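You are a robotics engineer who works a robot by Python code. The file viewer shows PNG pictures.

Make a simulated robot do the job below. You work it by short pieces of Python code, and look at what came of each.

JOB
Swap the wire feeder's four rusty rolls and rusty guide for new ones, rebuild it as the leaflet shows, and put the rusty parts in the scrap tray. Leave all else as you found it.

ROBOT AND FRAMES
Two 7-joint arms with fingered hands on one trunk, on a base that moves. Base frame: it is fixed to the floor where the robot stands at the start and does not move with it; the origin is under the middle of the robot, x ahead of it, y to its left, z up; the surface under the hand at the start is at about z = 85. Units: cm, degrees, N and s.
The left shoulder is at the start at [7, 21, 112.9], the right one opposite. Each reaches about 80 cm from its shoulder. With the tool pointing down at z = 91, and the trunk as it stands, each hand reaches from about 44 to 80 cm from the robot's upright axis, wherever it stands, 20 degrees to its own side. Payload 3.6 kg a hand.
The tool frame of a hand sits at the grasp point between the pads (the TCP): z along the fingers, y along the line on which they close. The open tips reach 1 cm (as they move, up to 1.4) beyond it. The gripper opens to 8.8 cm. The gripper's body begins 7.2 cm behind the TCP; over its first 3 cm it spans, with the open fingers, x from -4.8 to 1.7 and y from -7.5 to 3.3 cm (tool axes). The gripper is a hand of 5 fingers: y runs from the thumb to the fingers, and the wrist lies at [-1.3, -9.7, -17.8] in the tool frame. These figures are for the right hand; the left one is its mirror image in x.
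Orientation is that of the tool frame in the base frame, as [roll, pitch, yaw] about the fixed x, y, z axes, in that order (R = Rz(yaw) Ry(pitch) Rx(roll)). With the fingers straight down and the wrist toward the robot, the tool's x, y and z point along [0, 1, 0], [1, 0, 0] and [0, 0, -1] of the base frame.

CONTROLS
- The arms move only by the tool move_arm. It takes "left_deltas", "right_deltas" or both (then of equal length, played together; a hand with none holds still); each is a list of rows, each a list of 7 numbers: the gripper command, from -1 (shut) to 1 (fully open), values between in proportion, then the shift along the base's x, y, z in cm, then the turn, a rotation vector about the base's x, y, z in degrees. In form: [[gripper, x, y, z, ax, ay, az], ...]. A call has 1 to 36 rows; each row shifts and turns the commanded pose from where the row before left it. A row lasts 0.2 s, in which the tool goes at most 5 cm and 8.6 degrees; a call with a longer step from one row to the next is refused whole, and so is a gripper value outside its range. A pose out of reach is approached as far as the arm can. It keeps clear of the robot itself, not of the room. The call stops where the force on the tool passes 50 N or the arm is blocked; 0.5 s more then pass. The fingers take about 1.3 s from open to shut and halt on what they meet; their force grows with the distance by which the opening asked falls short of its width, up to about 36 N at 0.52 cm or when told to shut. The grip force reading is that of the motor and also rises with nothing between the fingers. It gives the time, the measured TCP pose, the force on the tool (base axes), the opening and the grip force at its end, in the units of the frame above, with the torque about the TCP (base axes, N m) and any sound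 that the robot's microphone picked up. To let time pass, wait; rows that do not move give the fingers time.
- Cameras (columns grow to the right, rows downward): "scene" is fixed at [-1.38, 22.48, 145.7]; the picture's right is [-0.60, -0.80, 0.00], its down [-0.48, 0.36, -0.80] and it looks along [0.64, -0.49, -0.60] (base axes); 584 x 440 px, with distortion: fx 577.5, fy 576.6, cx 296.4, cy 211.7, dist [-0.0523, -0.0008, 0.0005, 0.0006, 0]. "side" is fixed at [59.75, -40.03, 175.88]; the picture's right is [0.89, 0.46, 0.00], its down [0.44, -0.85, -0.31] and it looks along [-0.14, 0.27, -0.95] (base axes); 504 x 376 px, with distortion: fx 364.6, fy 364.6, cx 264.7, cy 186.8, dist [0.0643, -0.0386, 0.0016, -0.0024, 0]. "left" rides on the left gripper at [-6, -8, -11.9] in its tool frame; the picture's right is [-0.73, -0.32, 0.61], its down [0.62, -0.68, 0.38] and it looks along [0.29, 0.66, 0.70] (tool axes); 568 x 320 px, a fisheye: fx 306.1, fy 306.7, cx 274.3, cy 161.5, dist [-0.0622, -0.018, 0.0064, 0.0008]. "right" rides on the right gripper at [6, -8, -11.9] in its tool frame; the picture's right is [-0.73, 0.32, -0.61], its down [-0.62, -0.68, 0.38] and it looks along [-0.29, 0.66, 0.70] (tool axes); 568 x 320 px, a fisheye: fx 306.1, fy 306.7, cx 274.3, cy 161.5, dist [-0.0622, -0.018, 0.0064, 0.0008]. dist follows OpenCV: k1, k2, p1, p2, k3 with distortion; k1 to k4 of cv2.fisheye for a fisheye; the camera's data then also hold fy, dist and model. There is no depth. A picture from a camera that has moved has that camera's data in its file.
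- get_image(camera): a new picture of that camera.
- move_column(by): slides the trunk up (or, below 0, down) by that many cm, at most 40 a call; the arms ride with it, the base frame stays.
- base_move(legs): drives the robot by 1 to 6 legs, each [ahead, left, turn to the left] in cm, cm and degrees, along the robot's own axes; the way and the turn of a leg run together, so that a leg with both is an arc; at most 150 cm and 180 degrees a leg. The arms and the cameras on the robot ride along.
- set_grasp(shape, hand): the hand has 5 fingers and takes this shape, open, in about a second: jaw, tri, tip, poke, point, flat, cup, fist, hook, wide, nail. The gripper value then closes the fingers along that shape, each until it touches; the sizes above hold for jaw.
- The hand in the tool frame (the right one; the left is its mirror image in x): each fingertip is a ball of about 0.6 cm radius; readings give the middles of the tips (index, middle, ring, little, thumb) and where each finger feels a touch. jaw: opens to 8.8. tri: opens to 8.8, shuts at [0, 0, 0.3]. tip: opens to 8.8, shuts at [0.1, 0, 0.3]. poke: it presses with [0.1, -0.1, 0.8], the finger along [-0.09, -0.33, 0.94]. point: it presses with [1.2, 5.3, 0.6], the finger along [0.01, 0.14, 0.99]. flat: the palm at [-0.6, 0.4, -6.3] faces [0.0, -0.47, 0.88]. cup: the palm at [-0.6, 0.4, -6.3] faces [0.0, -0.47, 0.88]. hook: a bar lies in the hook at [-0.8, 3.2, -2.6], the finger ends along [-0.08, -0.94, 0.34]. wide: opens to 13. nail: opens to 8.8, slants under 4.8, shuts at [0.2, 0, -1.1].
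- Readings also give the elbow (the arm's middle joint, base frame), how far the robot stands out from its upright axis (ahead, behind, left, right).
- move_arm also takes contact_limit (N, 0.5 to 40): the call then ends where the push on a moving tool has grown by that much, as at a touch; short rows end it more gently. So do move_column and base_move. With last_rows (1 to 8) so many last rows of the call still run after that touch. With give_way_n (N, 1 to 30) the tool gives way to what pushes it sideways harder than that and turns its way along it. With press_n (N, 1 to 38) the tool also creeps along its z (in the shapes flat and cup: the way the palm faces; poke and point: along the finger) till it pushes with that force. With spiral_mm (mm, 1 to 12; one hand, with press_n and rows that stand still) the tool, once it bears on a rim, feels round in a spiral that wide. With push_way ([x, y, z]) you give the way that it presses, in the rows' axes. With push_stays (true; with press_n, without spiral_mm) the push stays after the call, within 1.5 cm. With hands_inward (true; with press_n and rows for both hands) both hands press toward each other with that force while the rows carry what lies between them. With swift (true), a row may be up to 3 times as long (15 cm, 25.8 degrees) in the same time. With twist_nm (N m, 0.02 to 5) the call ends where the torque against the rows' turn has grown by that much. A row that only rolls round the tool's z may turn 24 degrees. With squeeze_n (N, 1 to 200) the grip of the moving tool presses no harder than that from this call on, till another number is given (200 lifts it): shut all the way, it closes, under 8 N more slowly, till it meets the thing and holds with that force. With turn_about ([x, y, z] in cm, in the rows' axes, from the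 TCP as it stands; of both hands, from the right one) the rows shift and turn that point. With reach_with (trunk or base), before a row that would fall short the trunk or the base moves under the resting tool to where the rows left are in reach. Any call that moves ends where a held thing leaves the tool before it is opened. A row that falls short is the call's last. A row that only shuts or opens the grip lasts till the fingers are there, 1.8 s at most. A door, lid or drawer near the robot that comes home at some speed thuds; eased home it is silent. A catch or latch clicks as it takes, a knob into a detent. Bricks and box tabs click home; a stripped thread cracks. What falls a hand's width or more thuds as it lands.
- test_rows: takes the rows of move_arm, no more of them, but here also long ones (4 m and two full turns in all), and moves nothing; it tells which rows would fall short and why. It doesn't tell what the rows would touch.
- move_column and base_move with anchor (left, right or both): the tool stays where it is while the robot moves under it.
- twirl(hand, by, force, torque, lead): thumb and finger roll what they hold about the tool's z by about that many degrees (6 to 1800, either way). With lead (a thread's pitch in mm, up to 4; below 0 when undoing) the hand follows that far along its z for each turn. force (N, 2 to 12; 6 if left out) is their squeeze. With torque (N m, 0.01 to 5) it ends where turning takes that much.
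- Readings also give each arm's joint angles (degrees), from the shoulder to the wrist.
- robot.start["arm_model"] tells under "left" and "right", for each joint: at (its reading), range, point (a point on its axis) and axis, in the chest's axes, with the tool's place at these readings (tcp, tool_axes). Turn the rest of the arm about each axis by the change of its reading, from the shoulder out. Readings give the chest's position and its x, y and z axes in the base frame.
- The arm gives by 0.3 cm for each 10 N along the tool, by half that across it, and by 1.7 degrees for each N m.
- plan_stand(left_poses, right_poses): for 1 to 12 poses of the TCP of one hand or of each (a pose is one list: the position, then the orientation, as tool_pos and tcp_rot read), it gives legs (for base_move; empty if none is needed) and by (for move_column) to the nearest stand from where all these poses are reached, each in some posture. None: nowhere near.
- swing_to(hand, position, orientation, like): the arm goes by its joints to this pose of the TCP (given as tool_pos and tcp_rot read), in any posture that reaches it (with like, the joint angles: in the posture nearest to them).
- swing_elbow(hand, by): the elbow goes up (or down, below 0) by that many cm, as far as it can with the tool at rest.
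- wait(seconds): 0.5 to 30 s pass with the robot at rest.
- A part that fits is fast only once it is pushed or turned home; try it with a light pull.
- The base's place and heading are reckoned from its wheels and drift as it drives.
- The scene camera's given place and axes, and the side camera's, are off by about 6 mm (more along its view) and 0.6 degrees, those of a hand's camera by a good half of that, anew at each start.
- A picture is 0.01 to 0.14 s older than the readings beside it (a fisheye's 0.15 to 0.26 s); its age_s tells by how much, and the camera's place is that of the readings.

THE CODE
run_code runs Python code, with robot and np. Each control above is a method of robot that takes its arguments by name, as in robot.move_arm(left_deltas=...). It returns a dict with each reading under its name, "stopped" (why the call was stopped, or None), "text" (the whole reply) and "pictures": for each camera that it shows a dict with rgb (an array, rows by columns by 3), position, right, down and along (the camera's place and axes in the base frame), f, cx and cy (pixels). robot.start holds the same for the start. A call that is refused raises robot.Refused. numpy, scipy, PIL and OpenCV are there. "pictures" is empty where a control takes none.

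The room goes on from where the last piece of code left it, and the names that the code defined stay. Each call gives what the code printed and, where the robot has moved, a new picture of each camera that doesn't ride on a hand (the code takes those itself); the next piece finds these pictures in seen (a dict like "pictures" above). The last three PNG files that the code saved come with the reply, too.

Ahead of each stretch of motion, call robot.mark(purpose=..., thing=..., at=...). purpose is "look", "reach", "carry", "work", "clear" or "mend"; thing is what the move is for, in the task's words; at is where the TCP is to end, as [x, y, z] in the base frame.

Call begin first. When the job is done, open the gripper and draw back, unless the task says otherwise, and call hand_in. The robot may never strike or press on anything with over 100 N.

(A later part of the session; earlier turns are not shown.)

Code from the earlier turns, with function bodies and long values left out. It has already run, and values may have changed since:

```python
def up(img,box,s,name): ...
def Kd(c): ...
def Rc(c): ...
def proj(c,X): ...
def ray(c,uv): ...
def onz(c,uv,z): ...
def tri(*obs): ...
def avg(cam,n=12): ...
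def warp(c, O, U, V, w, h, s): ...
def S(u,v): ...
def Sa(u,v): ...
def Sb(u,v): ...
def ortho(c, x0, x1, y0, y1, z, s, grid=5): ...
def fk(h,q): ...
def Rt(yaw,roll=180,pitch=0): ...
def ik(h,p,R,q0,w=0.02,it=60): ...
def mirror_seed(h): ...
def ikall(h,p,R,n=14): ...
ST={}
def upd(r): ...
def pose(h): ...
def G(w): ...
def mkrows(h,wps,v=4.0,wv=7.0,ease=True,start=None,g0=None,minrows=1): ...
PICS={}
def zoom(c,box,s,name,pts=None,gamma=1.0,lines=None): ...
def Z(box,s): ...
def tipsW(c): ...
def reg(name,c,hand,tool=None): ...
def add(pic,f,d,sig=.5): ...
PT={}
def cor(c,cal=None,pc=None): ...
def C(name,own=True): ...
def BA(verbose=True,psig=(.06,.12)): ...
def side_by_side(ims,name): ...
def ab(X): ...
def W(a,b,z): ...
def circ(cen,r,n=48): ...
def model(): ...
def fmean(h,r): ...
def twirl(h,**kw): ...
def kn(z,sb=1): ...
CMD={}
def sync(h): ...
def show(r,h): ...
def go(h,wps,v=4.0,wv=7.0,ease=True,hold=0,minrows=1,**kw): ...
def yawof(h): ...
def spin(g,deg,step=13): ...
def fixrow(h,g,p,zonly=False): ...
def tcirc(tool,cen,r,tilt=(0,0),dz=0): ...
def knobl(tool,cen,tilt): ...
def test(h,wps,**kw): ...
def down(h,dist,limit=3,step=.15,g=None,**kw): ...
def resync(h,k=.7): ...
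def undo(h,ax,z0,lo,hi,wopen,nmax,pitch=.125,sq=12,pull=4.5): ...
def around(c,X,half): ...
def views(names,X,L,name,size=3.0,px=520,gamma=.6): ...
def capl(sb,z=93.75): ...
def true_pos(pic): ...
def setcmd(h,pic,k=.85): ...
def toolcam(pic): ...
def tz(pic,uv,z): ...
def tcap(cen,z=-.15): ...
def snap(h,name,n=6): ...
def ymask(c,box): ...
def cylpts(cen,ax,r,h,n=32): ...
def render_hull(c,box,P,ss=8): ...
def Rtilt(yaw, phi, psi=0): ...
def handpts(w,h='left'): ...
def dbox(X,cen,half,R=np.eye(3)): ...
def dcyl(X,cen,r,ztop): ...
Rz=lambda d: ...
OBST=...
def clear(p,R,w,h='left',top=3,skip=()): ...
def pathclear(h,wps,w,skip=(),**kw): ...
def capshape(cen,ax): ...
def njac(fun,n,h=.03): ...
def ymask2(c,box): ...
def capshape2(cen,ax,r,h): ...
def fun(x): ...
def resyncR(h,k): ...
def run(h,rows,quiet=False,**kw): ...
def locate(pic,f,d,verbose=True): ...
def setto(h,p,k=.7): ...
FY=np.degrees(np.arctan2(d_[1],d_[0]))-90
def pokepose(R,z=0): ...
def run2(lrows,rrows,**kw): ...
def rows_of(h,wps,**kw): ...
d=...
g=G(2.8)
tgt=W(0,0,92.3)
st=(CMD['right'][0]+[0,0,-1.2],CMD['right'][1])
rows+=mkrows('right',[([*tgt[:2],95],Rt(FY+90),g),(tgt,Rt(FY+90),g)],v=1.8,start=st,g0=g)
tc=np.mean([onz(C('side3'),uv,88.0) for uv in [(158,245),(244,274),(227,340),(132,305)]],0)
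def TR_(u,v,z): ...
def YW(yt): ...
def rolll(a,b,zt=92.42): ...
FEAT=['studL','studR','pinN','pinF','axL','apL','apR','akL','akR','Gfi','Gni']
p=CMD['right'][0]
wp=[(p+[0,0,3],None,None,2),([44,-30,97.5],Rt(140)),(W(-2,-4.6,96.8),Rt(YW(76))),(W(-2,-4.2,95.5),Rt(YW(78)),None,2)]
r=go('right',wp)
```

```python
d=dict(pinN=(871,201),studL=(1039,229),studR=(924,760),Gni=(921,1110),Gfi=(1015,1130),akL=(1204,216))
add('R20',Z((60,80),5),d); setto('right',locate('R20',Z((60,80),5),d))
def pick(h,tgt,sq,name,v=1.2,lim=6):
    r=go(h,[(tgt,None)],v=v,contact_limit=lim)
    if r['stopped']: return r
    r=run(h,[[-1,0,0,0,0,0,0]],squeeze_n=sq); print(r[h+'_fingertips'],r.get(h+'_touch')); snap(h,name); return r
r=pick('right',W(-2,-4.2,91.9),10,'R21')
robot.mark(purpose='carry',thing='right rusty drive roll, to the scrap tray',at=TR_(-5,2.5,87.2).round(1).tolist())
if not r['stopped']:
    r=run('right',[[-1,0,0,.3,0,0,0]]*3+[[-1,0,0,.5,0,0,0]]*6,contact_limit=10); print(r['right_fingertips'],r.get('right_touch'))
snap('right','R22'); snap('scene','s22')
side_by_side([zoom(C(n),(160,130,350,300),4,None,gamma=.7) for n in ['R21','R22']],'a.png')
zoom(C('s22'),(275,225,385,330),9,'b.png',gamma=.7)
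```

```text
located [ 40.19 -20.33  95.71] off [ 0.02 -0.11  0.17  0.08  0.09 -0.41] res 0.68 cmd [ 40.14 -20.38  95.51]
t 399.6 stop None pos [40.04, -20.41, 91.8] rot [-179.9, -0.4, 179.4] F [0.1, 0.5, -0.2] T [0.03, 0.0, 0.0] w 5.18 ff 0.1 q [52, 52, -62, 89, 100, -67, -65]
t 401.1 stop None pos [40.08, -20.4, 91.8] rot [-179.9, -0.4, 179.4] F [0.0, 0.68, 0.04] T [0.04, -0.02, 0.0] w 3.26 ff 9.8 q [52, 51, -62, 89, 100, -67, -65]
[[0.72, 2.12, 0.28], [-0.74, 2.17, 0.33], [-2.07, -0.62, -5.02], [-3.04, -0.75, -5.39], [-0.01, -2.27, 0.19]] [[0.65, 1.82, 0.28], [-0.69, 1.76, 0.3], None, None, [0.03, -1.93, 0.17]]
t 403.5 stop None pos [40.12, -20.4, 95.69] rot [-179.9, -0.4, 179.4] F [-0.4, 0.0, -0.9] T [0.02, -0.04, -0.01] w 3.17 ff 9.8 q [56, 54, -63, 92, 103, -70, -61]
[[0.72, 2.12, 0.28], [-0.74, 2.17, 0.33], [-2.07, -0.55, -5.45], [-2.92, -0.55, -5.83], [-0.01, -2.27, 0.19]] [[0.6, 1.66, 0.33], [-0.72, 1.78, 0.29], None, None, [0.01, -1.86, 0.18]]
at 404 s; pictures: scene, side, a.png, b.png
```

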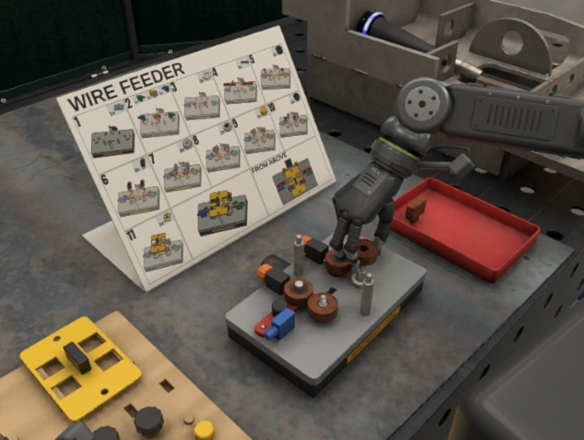

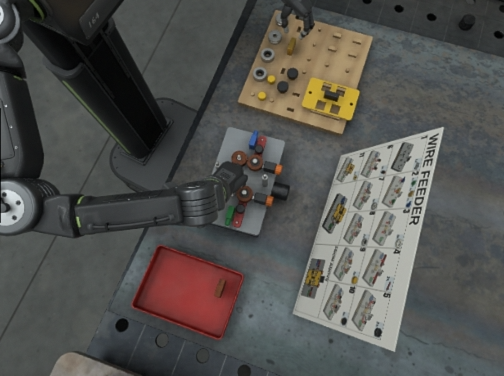

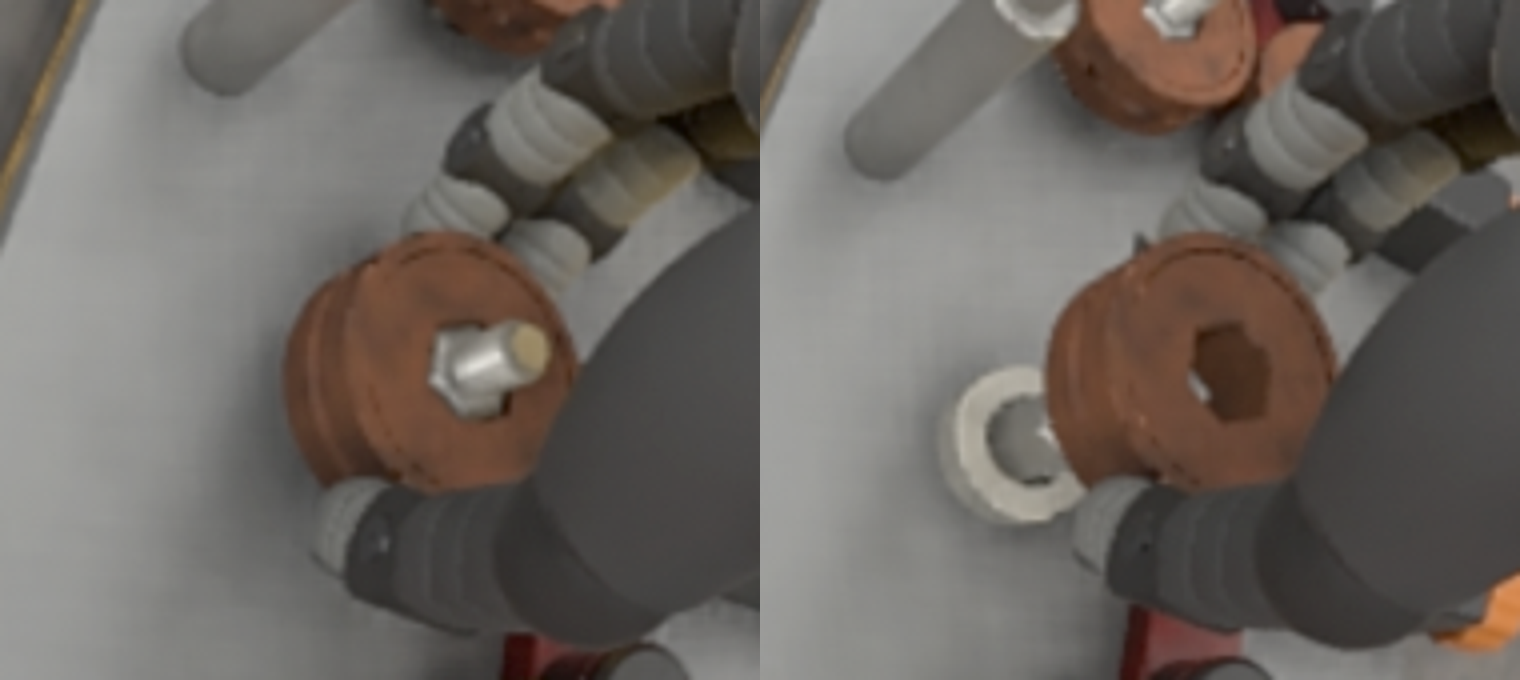

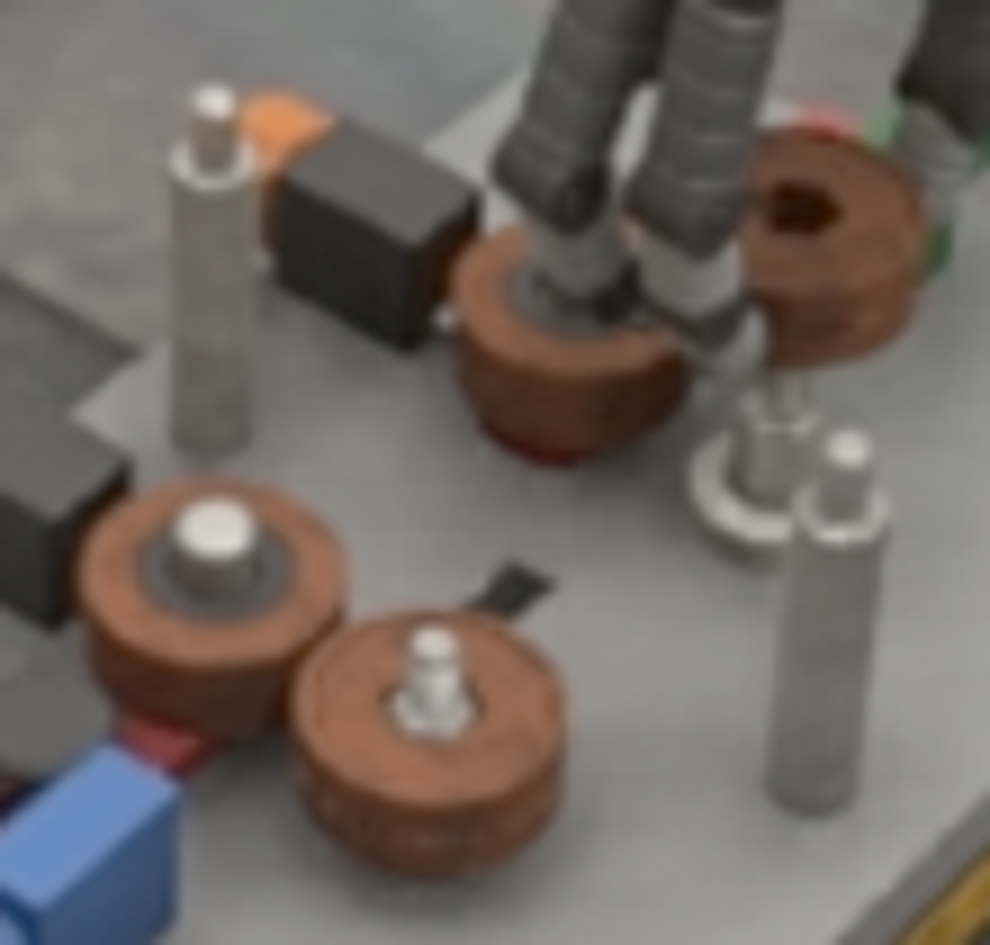

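```python
import inspect
cs=snap('scene','sc_404'); cd=snap('side','sd_404')
zoom(cs,(0,0,584,440),2,'a.png'); zoom(cd,(0,0,504,376),2.3,'b.png')
cr=snap('right','R_404'); zoom(cr,(0,0,568,320),2,'c.png',gamma=.7)
print(ST['text'])
```

```text
clock: 403.5
left_tool_pos: [34.9, 26.15, 94.15]
left_tcp_rot: [-179.8, 9.8, 98.1]
left_wrist_force: [-0.5, 0.1, 0.4]
left_wrist_torque: [0.0, 0.0, -0.01]
left_width: 3.01
left_finger_force: 0.0
left_shape: tri
left_fingertips: [[-0.7, 2.07, 0.35], [0.71, 2.06, 0.33], [2.07, -0.54, -4.62], [3.06, -0.71, -5.19], [-0.07, -2.21, 0.17]]
left_joint angles: [60.6, 77.2, -86.6, 129.4, 32.6, -54.2, 82.4]
left_elbow: [6.47, 50.11, 120.5]
right_tool_pos: [40.12, -20.4, 95.69]
right_tcp_rot: [-179.9, -0.4, 179.4]
right_wrist_force: [-0.4, 0.0, -0.9]
right_wrist_torque: [0.02, -0.04, -0.01]
right_width: 3.17
right_finger_force: 9.8
right_shape: tri
right_fingertips: [[0.72, 2.12, 0.28], [-0.74, 2.17, 0.33], [-2.07, -0.55, -5.45], [-2.92, -0.55, -5.83], [-0.01, -2.27, 0.19]]
right_touch: [[0.6, 1.66, 0.33], [-0.72, 1.78, 0.29], -, -, [0.01, -1.86, 0.18]]
right_joint angles: [56.3, 53.5, -62.9, 92.1, 102.6, -69.9, -61.2]
right_elbow: [15.56, -44.27, 114.66]
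right joints allow a turn about the tool's z of: [100.0, -70.0]
trunk travel left (down, up): [-78.5, 15.5]
robot x, y, heading: [-9.37, 0.01, 0.2]
stands out: [55.5, 26.7, 56.9, 51.6]
chest position: [-8.94, -0.06, 124.94]
chest axes: [[1.0, 0.0013, -0.0025], [-0.0013, 1.0, -0.0001], [0.0025, 0.0001, 1.0]]
at 404 s; pictures: a.png, b.png, c.png
```

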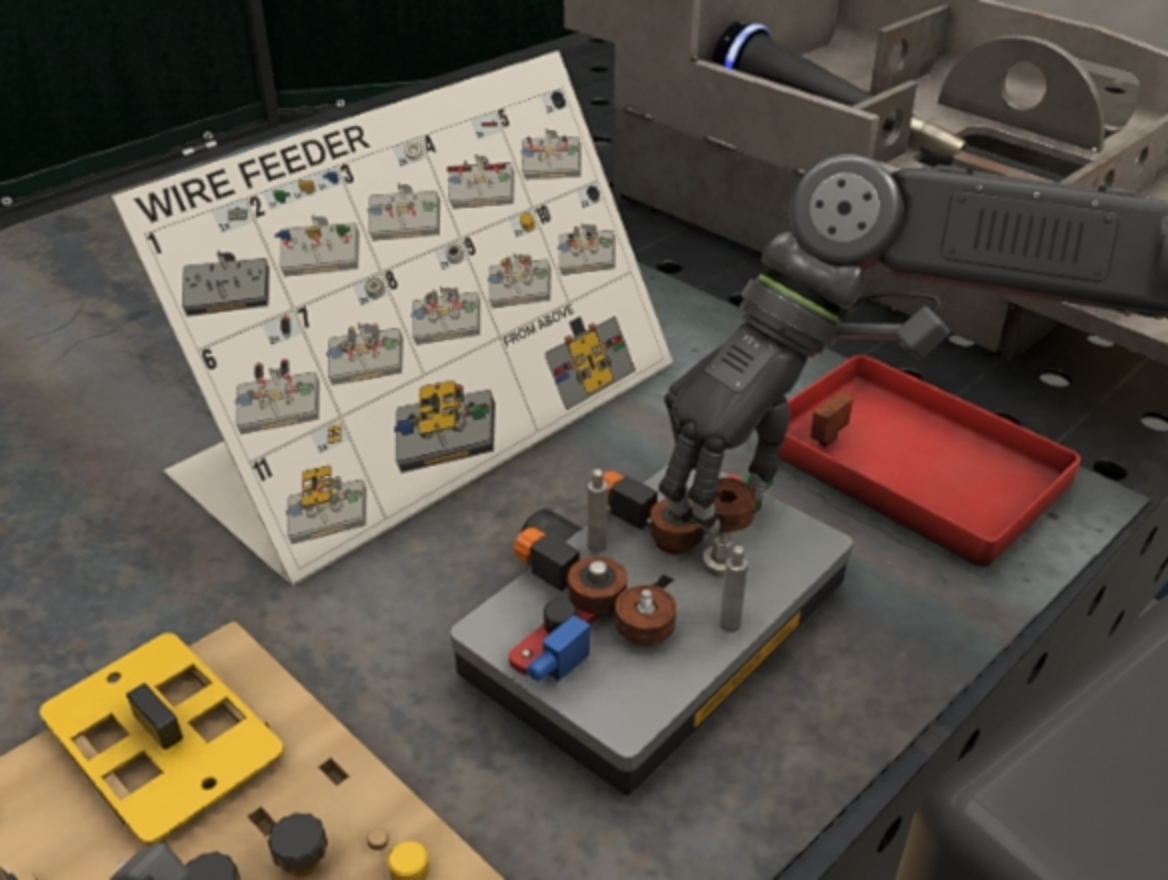

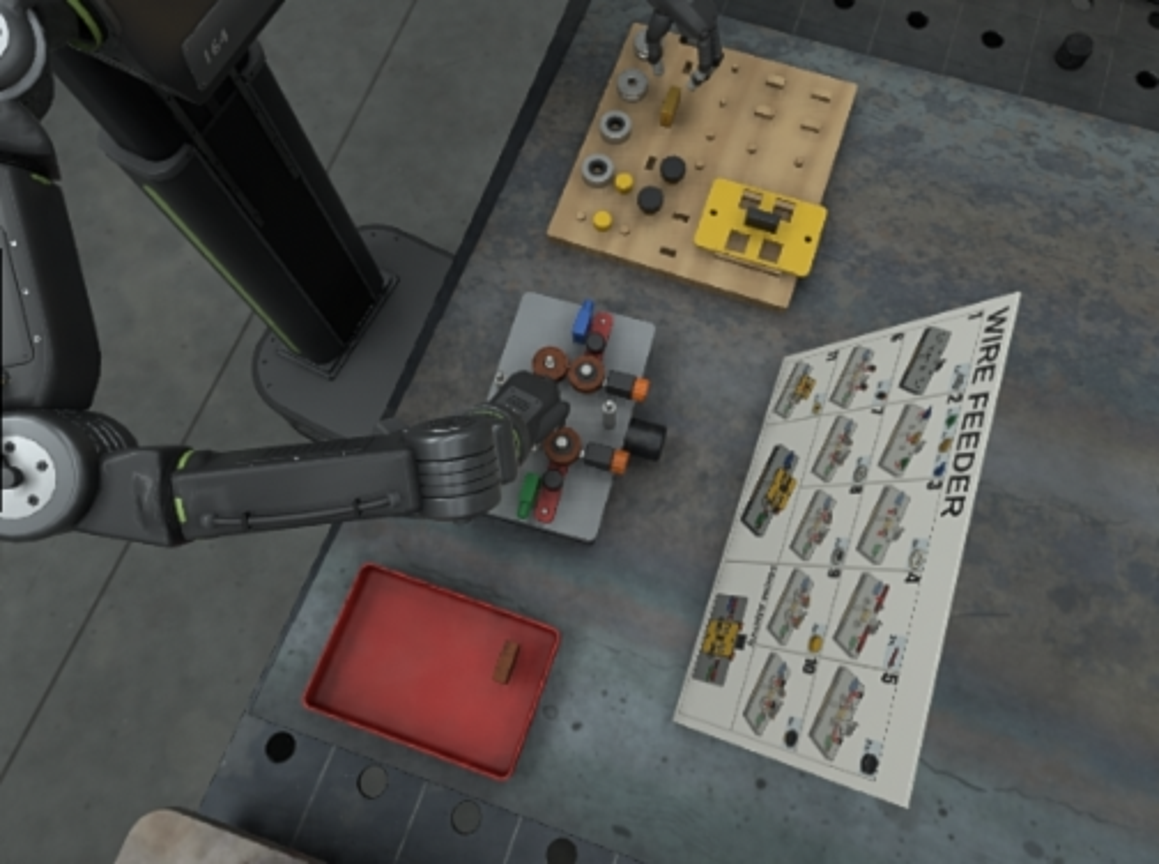

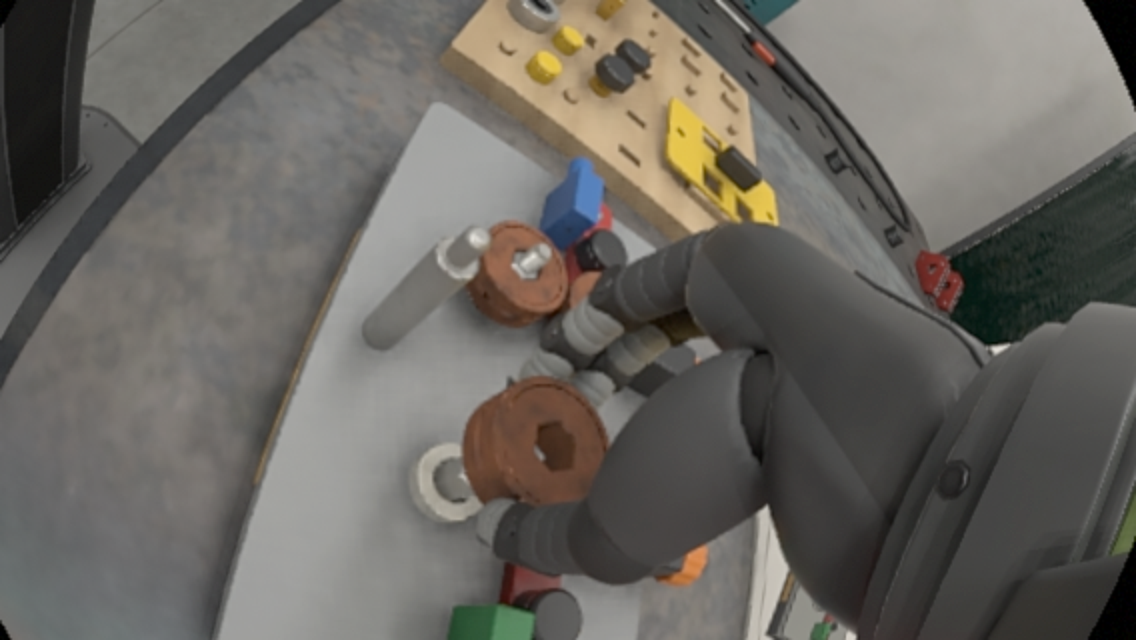

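```python
h='right'
tp=TR_(-5,2.5,87.2); robot.mark(purpose='carry',thing='rusty drive roll',at=tp.round(1).tolist())
wps=[((40.0,-23,96.6),Rt(176)),((39,-33,96.0),Rt(162)),((tp[0]+.2,tp[1]+1.5,92.0),Rt(151)),((tp[0],tp[1],88.2),Rt(150),None,2.5)]
test(h,wps)
r=go(h,wps)
if not r['stopped']:
    r=down(h,1.5,limit=2.5,step=.25)
snap('right','R_t1'); zoom(PICS['R_t1'],(0,0,568,320),2,'c.png',gamma=.7)
```

```text
every row is in reach
t 405.9 stop None pos [37.87, -42.84, 88.07] rot [-179.9, 0.0, 150.0] F [1.0, 0.4, -1.8] T [0.04, 0.03, 0.0] w 3.17 ff 10.4 q [39, 71, -58, 75, 119, -56, -78]
t 407.5 stop None pos [37.63, -43.13, 86.81] rot [-179.9, 0.0, 150.0] F [-0.5, 0.1, 0.1] T [0.06, -0.02, 0.01] w 3.17 ff 9.8 q [38, 70, -58, 72, 119, -55, -80]
at 408 s; pictures: scene, side, c.png
```

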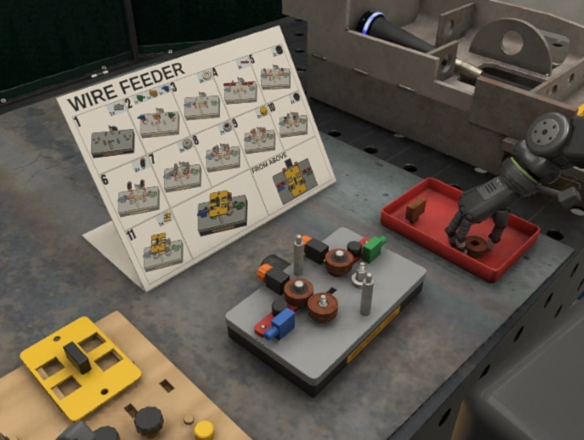

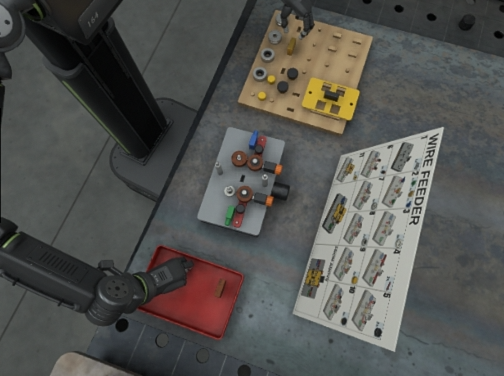

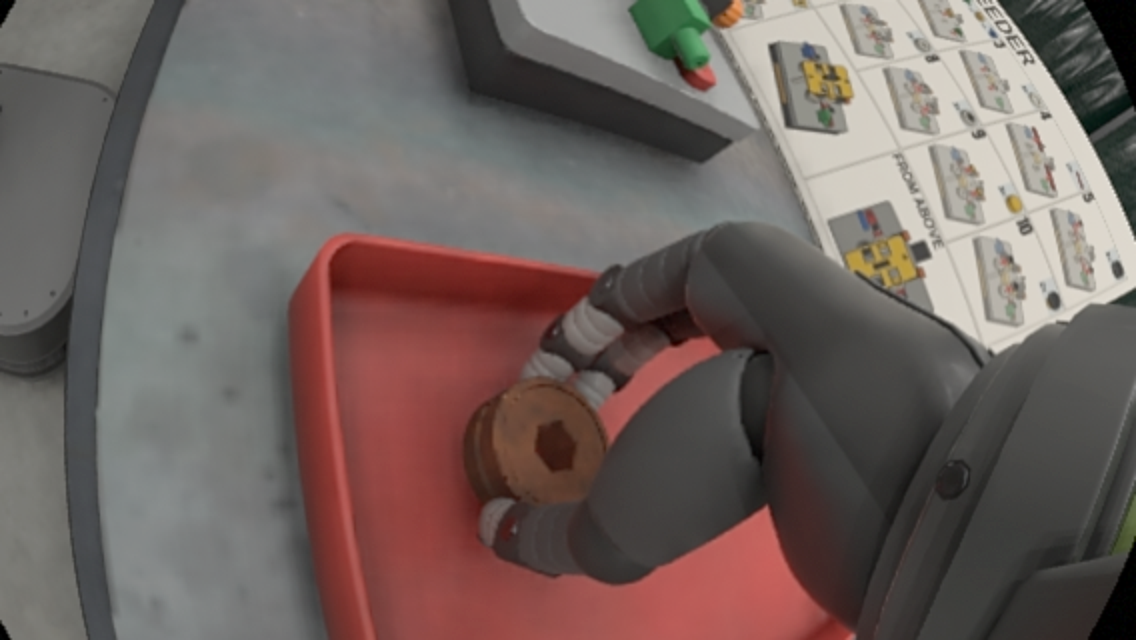

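```python
h='right'
robot.mark(purpose='clear',thing='rusty drive roll',at=[37.8,-42,92])
run(h,[[G(4.9),0,0,0,0,0,0]],quiet=True)
tg=W(-2,4.2,91.9); print(tg, PT['studL'],PT['studR'],PT['axL'])
tg[:2]=(tg[:2]+PT['studL'][:2])/2
robot.mark(purpose='reach',thing='left rusty drive roll',at=tg.round(1).tolist())
p=CMD[h][0]; Y=YW(97)
wps=[((p[0],p[1],89.5),Rt(150),G(4.9),2.5),((38.5,-38,94.5),Rt(160)),((39.8,-28,96.8),Rt(176)),(W(-2,-2,96.8),Rt(193)),((*tg[:2],95.8),Rt(Y)),((*tg[:2],93.4),Rt(Y),None,2)]
test(h,wps)
r=go(h,wps)
snap(h,'R_dl'); c=C('R_dl'); print(CMD[h][0])
zoom(c,(140,100,380,320),4,'c.png',gamma=.7,lines=rolll(-2,4.2),pts=[PT['studL']])
```

```text
[ 38.44155989 -12.2205749   91.9       ] [ 38.45451475 -12.23240564  93.52900773] [ 40.1094728  -20.43122618  93.52828309] [ 42.41380053 -11.41280449  93.26044635]
every row is in reach
t 412.8 stop None pos [38.15, -12.08, 93.12] rot [179.6, 0.1, -161.2] F [0.3, 0.4, 0.4] T [0.05, 0.0, 0.0] w 4.92 ff 0.0 q [64, 43, -78, 89, 106, -69, -72]
[ 38.35862612 -12.18254319  93.316     ]
at 413 s; pictures: scene, side, c.png
```

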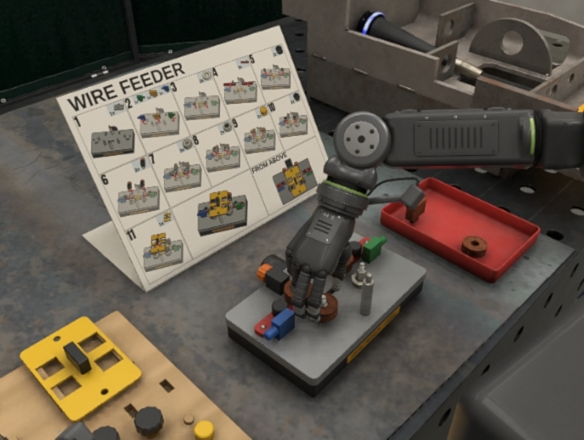

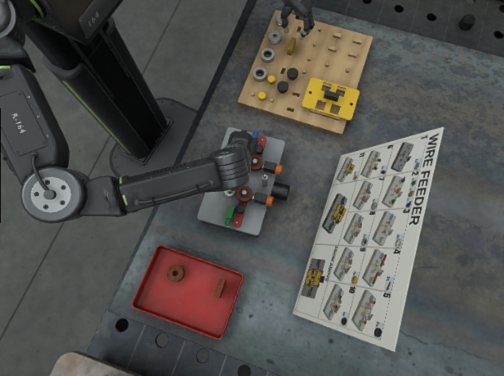

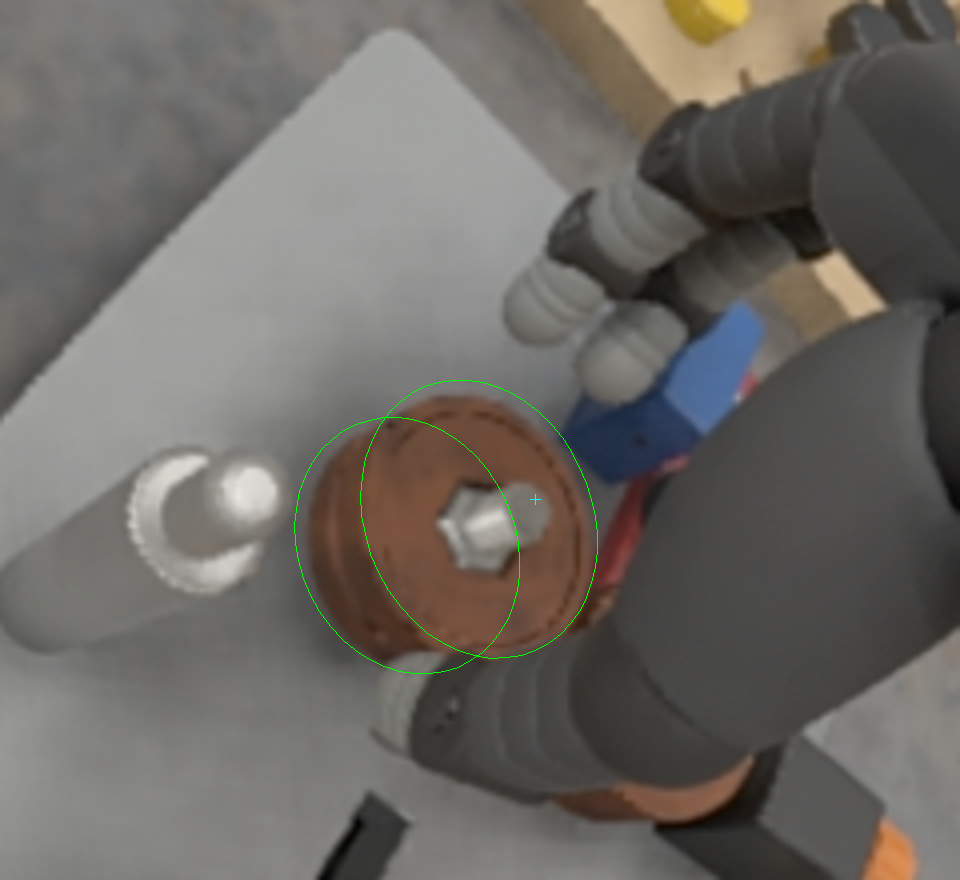

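```python
f=Z((140,100,380,320),4)
p=locate('R_dl',f,{'studL':(518,513),'pinN':(249,491)})
print(PT['pinN'], ST['right_tool_pos'])
```

```text
located [ 38.18 -12.05  93.32] off [ 0.03  0.03  0.2   0.18 -0.12 -0.01] res 1.27 cmd [ 38.36 -12.18  93.32]
[ 35.56834939 -17.09649805  96.77712741] [38.15, -12.08, 93.12]
at 413 s; pictures: none, as the robot has not moved
```

```python
setto(h,(38.17,-12.07,93.2),.85)
r=pick(h,tg,10,'R_dl2')
if not r['stopped']:
    tp=TR_(0.5,3,87); robot.mark(purpose='carry',thing='left rusty drive roll',at=tp.round(1).tolist())
    r=run(h,[[-1,0,0,d,0,0,0] for d in (.2,.4,.5,.5,.5,.5,.5,.5,.3)],contact_limit=10)
    snap(h,'R_dl3')
    side_by_side([zoom(PICS[n],(140,100,380,320),3,None,gamma=.7) for n in ('R_dl2','R_dl3')],'c.png')
```

```text
t 413.9 stop None pos [38.6, -12.39, 92.11] rot [179.6, 0.1, -161.2] F [0.5, -0.4, -0.2] T [-0.01, -0.01, 0.0] w 4.92 ff 0.2 q [63, 42, -78, 87, 106, -69, -74]
t 415.4 stop None pos [38.62, -12.36, 92.08] rot [179.6, 0.1, -161.2] F [-0.11, 0.38, 0.2] T [0.01, 0.0, 0.01] w 3.41 ff 6.6 q [63, 42, -78, 87, 106, -69, -74]
[[0.69, 2.36, 0.35], [-0.8, 2.29, 0.35], [-2.13, -0.61, -4.9], [-2.96, -0.73, -5.37], [0.02, -2.09, 0.23]] [[0.77, 1.98, 0.28], [-0.58, 1.87, 0.28], None, None, [0.01, -1.64, 0.16]]
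t 417.9 stop None pos [38.77, -12.28, 96.09] rot [179.6, 0.1, -161.2] F [0.7, -0.9, -1.1] T [0.01, 0.02, 0.01] w 3.16 ff 10.0 q [66, 43, -76, 90, 107, -72, -70]
at 418 s; pictures: scene, side, c.png
```

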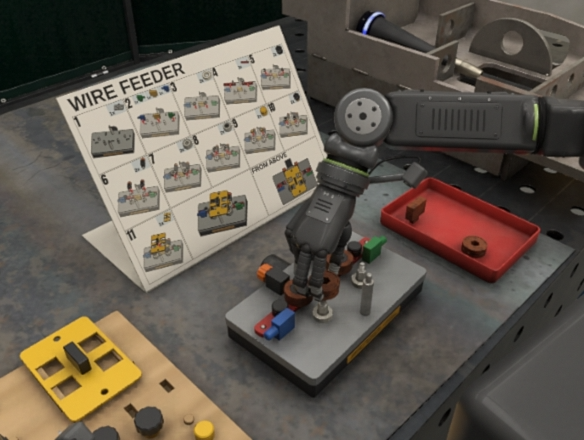

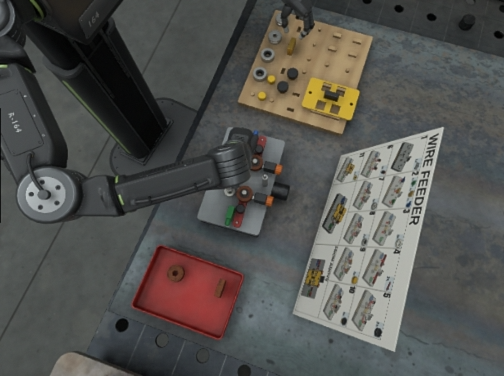

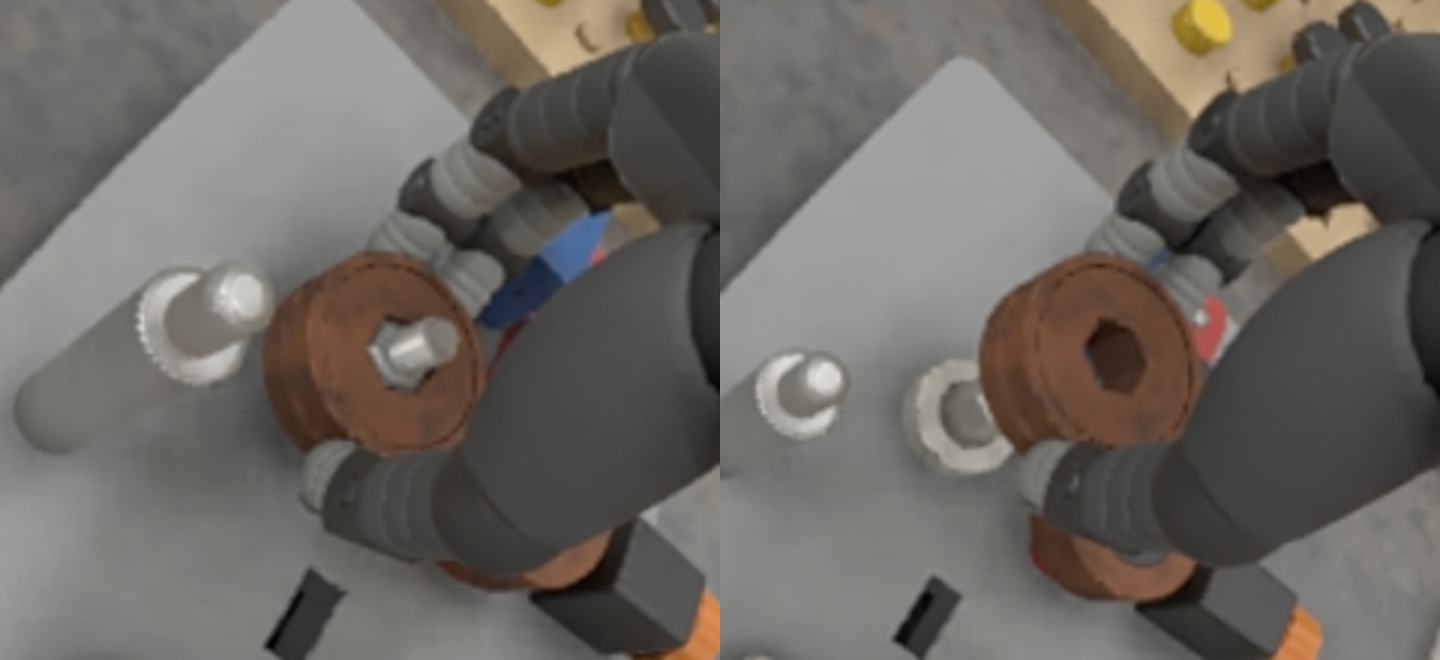

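```python
def totray(tp,first,yaw=150,zdown=1.4):
    wps=first+[((tp[0]-.5,tp[1]+6,95.0),Rt(yaw+6)),((tp[0],tp[1]+1.0,91.5),Rt(yaw)),((tp[0],tp[1],88.2),Rt(yaw),None,2.5)]
    test(h,wps); r=go(h,wps)
    if not r['stopped']: r=down(h,zdown,limit=2.5,step=.3)
    return r
r=totray(tp,[(W(-.8,0,97.0),Rt(192)),(W(-.8,-9,97.0),Rt(175))],zdown=1.2)
snap('right','R_t2'); zoom(PICS['R_t2'],(0,0,568,320),2,'c.png',gamma=.7)
```

```text
every row is in reach
t 421.4 stop None pos [43.4, -41.9, 88.27] rot [-179.6, 0.1, 150.1] F [0.0, -0.9, -0.8] T [0.02, -0.01, 0.0] w 3.12 ff 10.0 q [53, 62, -69, 61, 119, -59, -79]
t 422.6 stop None pos [43.25, -41.8, 87.15] rot [-179.7, 0.1, 149.9] F [-0.3, -0.3, 0.3] T [0.03, -0.03, 0.01] w 3.12 ff 10.2 q [52, 61, -69, 60, 119, -58, -80]
at 423 s; pictures: scene, side, c.png
```

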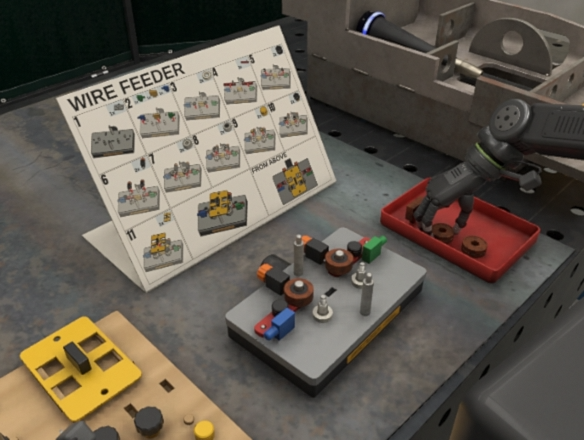

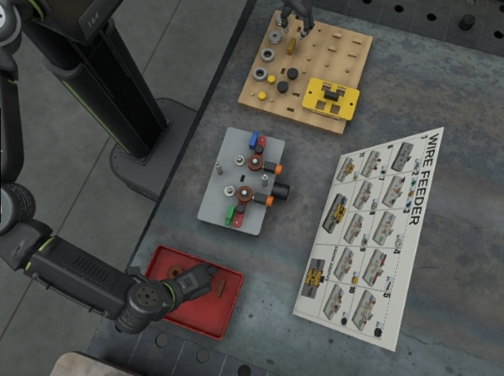

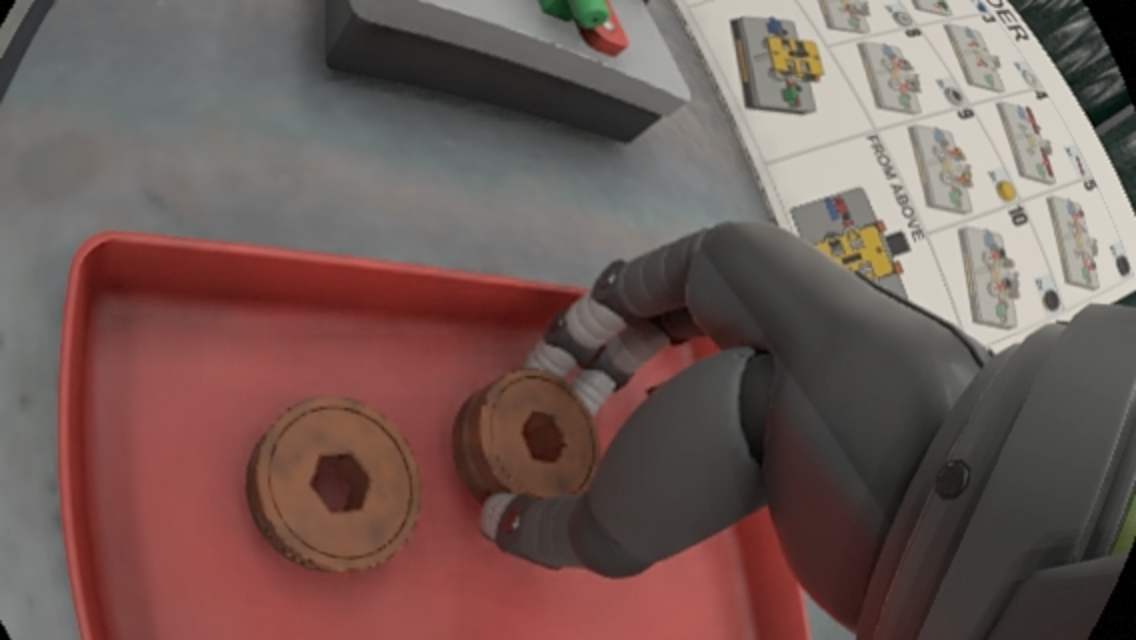

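```python
robot.mark(purpose='clear',thing='rusty drive roll',at=[43,-41,92])
run(h,[[G(4.6),0,0,0,0,0,0]],quiet=True)
tg=W(2,-4.2,91.95); print(tg)
robot.mark(purpose='reach',thing='right rusty pressure roll',at=tg.round(1).tolist())
p=CMD[h][0]; Y=YW(58)
wps=[((p[0],p[1],89.8),Rt(150),G(4.6),2.5),((43.5,-36,94.5),Rt(153)),((44,-26,96.3),Rt(158)),((tg[0]-.1,tg[1]-.5,96.0),Rt(Y),None,2.5),((*tg[:2],93.9),Rt(Y),None,1.2)]
test(h,wps)
r=go(h,wps)
snap(h,'R_pr'); c=C('R_pr'); print(CMD[h][0])
zoom(c,(120,80,380,320),4,'c.png',gamma=.7,lines=rolll(2,-4.2),pts=[PT['studR'],W(2,-4.2,93.26),PT['studL']])
```

```text
[ 44.04764112 -19.64565762  91.95      ]
every row is in reach
t 427.1 stop None pos [44.1, -19.61, 93.92] rot [179.7, 0.1, 159.7] F [-2.0, -3.3, 3.4] T [0.22, -0.11, -0.02] w 4.62 ff 0.0 q [64, 53, -77, 90, 100, -52, -44]
[ 44.04764112 -19.64565762  93.9       ]
at 427 s; pictures: scene, side, c.png
```

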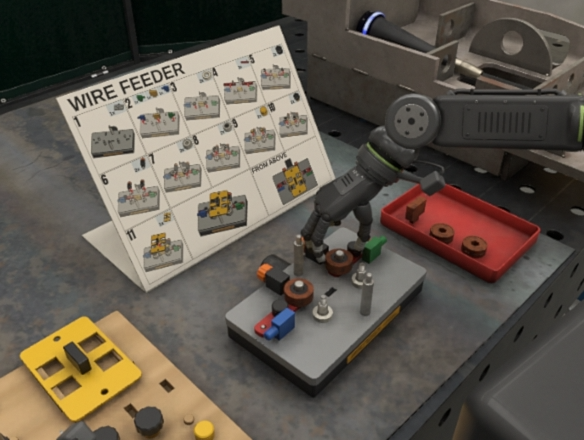

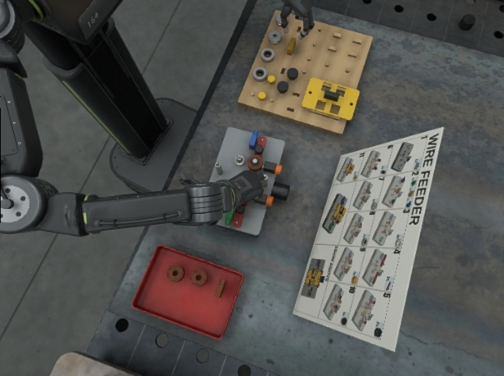

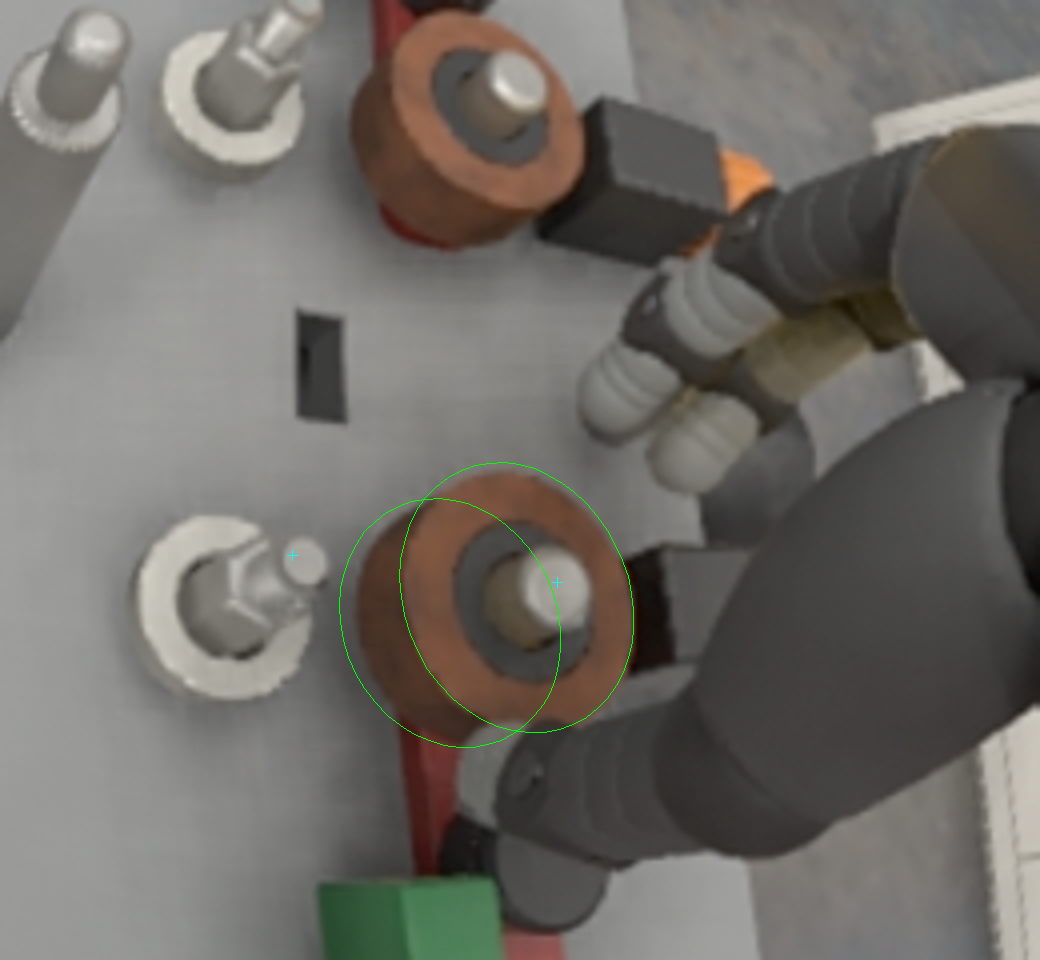

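```python
cs=snap('scene','sc_427'); cd=snap('side','sd_427')
cS=C('sc_427'); cD=C('sd_427')
p,R=pose(h); H=handpts(4.6,h); X=H[:,:3]@R.T+p
zoom(cS,(270,170,400,310),7,'a.png',gamma=.7,pts=X[:30]); zoom(cD,(205,145,295,235),10,'b.png',gamma=.7,pts=X[:30])
print(ST['right_touch'] if 'right_touch' in ST else None, ST['right_fingertips'], PT['pinF'])
print(ST['text'])
```

```text
[None, [-0.9, 5.17, -2.65], None, None, None] [[0.75, 2.95, 0.34], [-0.69, 2.87, 0.27], [-2.01, -0.59, -4.62], [-3.03, -0.68, -5.23], [-0.05, -3.0, 0.31]] [ 46.92085162 -14.76973446  96.68044853]
clock: 427.1
left_tool_pos: [34.74, 26.1, 94.33]
left_tcp_rot: [-179.8, 9.7, 98.1]
left_wrist_force: [0.2, 0.6, -0.2]
left_wrist_torque: [0.0, -0.01, 0.03]
left_width: 3.01
left_finger_force: 0.2
left_shape: tri
left_fingertips: [[-0.7, 2.07, 0.35], [0.71, 2.06, 0.33], [2.07, -0.54, -4.62], [3.06, -0.71, -5.19], [-0.07, -2.21, 0.17]]
left_joint angles: [60.4, 77.1, -86.7, 129.2, 32.4, -54.0, 82.4]
left_elbow: [6.18, 50.15, 120.37]
right_tool_pos: [44.1, -19.61, 93.92]
right_tcp_rot: [179.7, 0.1, 159.7]
right_wrist_force: [-2.0, -3.3, 3.4]
right_wrist_torque: [0.22, -0.11, -0.02]
right_width: 4.62
right_finger_force: 0.0
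right_shape: tri
right_fingertips: [[0.75, 2.95, 0.34], [-0.69, 2.87, 0.27], [-2.01, -0.59, -4.62], [-3.03, -0.68, -5.23], [-0.05, -3.0, 0.31]]
right_touch: [-, [-0.9, 5.17, -2.65], -, -, -]
right_joint angles: [64.3, 53.0, -77.1, 89.7, 99.6, -52.3, -43.8]
right_elbow: [16.92, -44.17, 116.53]
right joints allow a turn about the tool's z of: [180.0, -60.0]
trunk travel left (down, up): [-78.5, 15.5]
robot x, y, heading: [-9.37, -0.0, 0.2]
stands out: [58.9, 26.7, 56.8, 50.9]
chest position: [-8.97, -0.19, 125.09]
chest axes: [[1.0, 0.0011, -0.0017], [-0.0011, 1.0, 0.0003], [0.0017, -0.0003, 1.0]]
at 427 s; pictures: a.png, b.png
```

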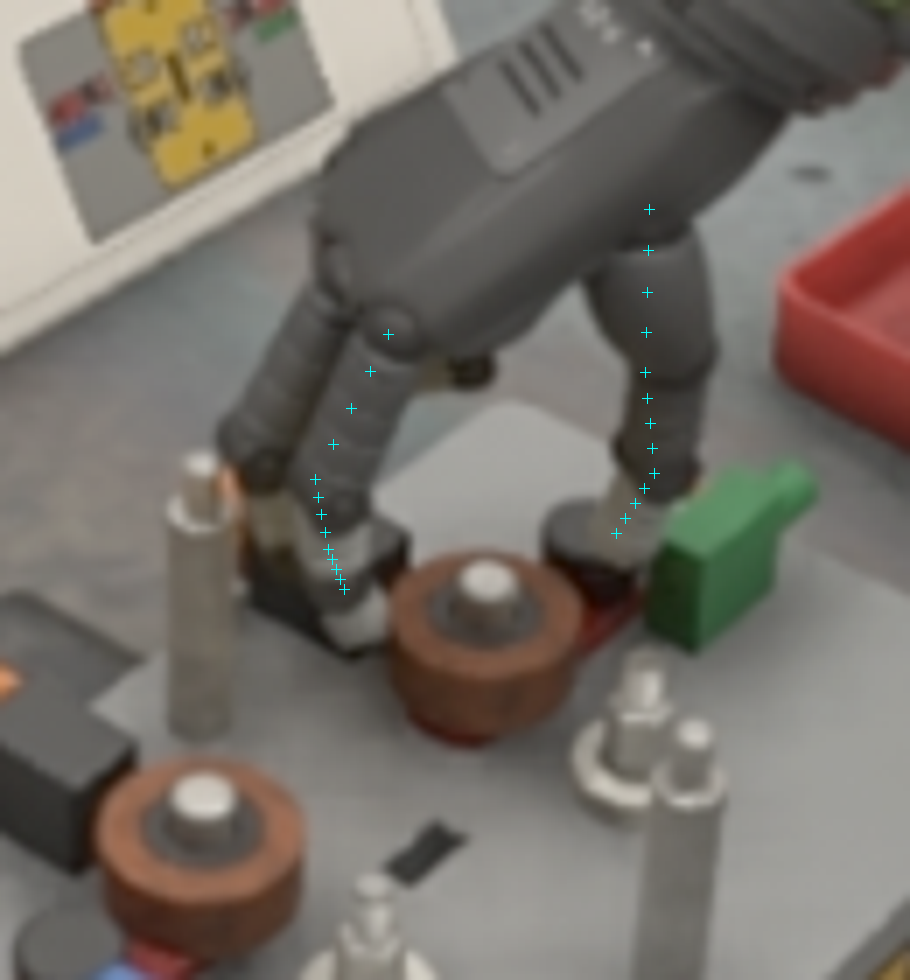

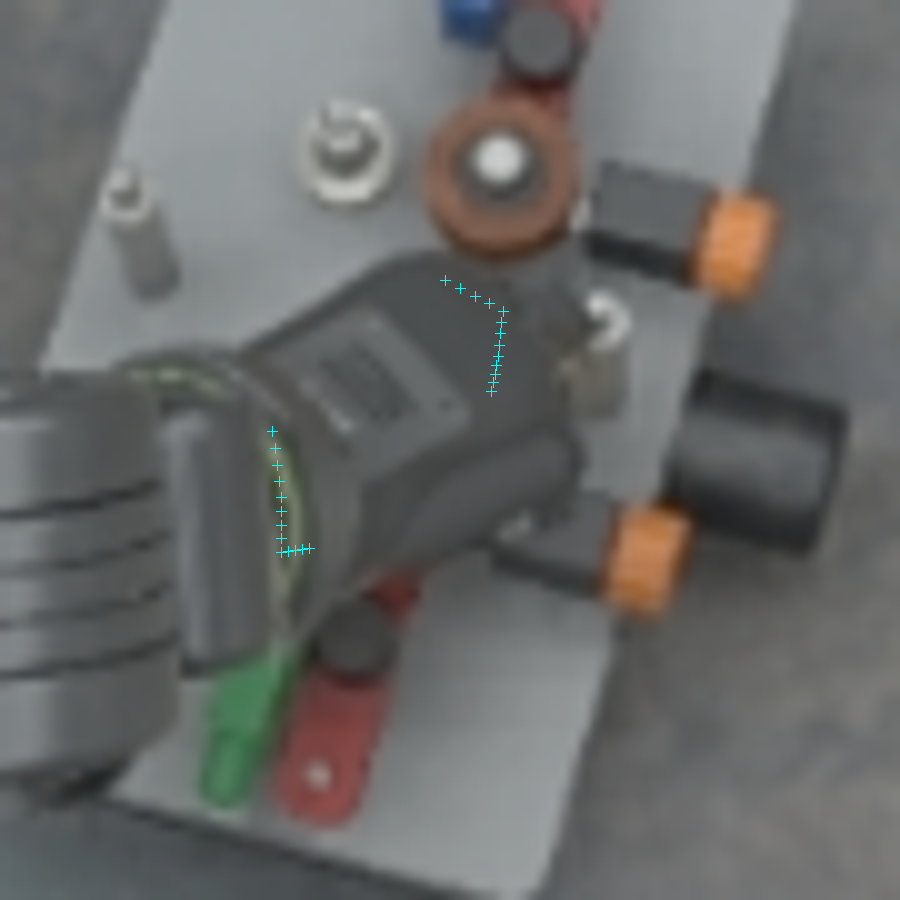

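```python
for yt in (118,122,126):
    test(h,[((*tg[:2],94.2),Rt(YW(70))),((*tg[:2],94.0),Rt(YW(yt))),((*tg[:2],91.95),None),((*tg[:2],96),None)])
tg2=W(2,4.2,91.95)
for yt in (47,135,140):
    test(h,[((*tg[:2],97.2),Rt(YW(70))),((*tg2[:2],97.0),Rt(YW(yt))),((*tg2[:2],91.95),None),((*tg2[:2],96),None)])
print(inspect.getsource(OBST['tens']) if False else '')
```

```text
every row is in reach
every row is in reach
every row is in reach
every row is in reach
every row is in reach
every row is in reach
at 427 s; pictures: scene, side
```

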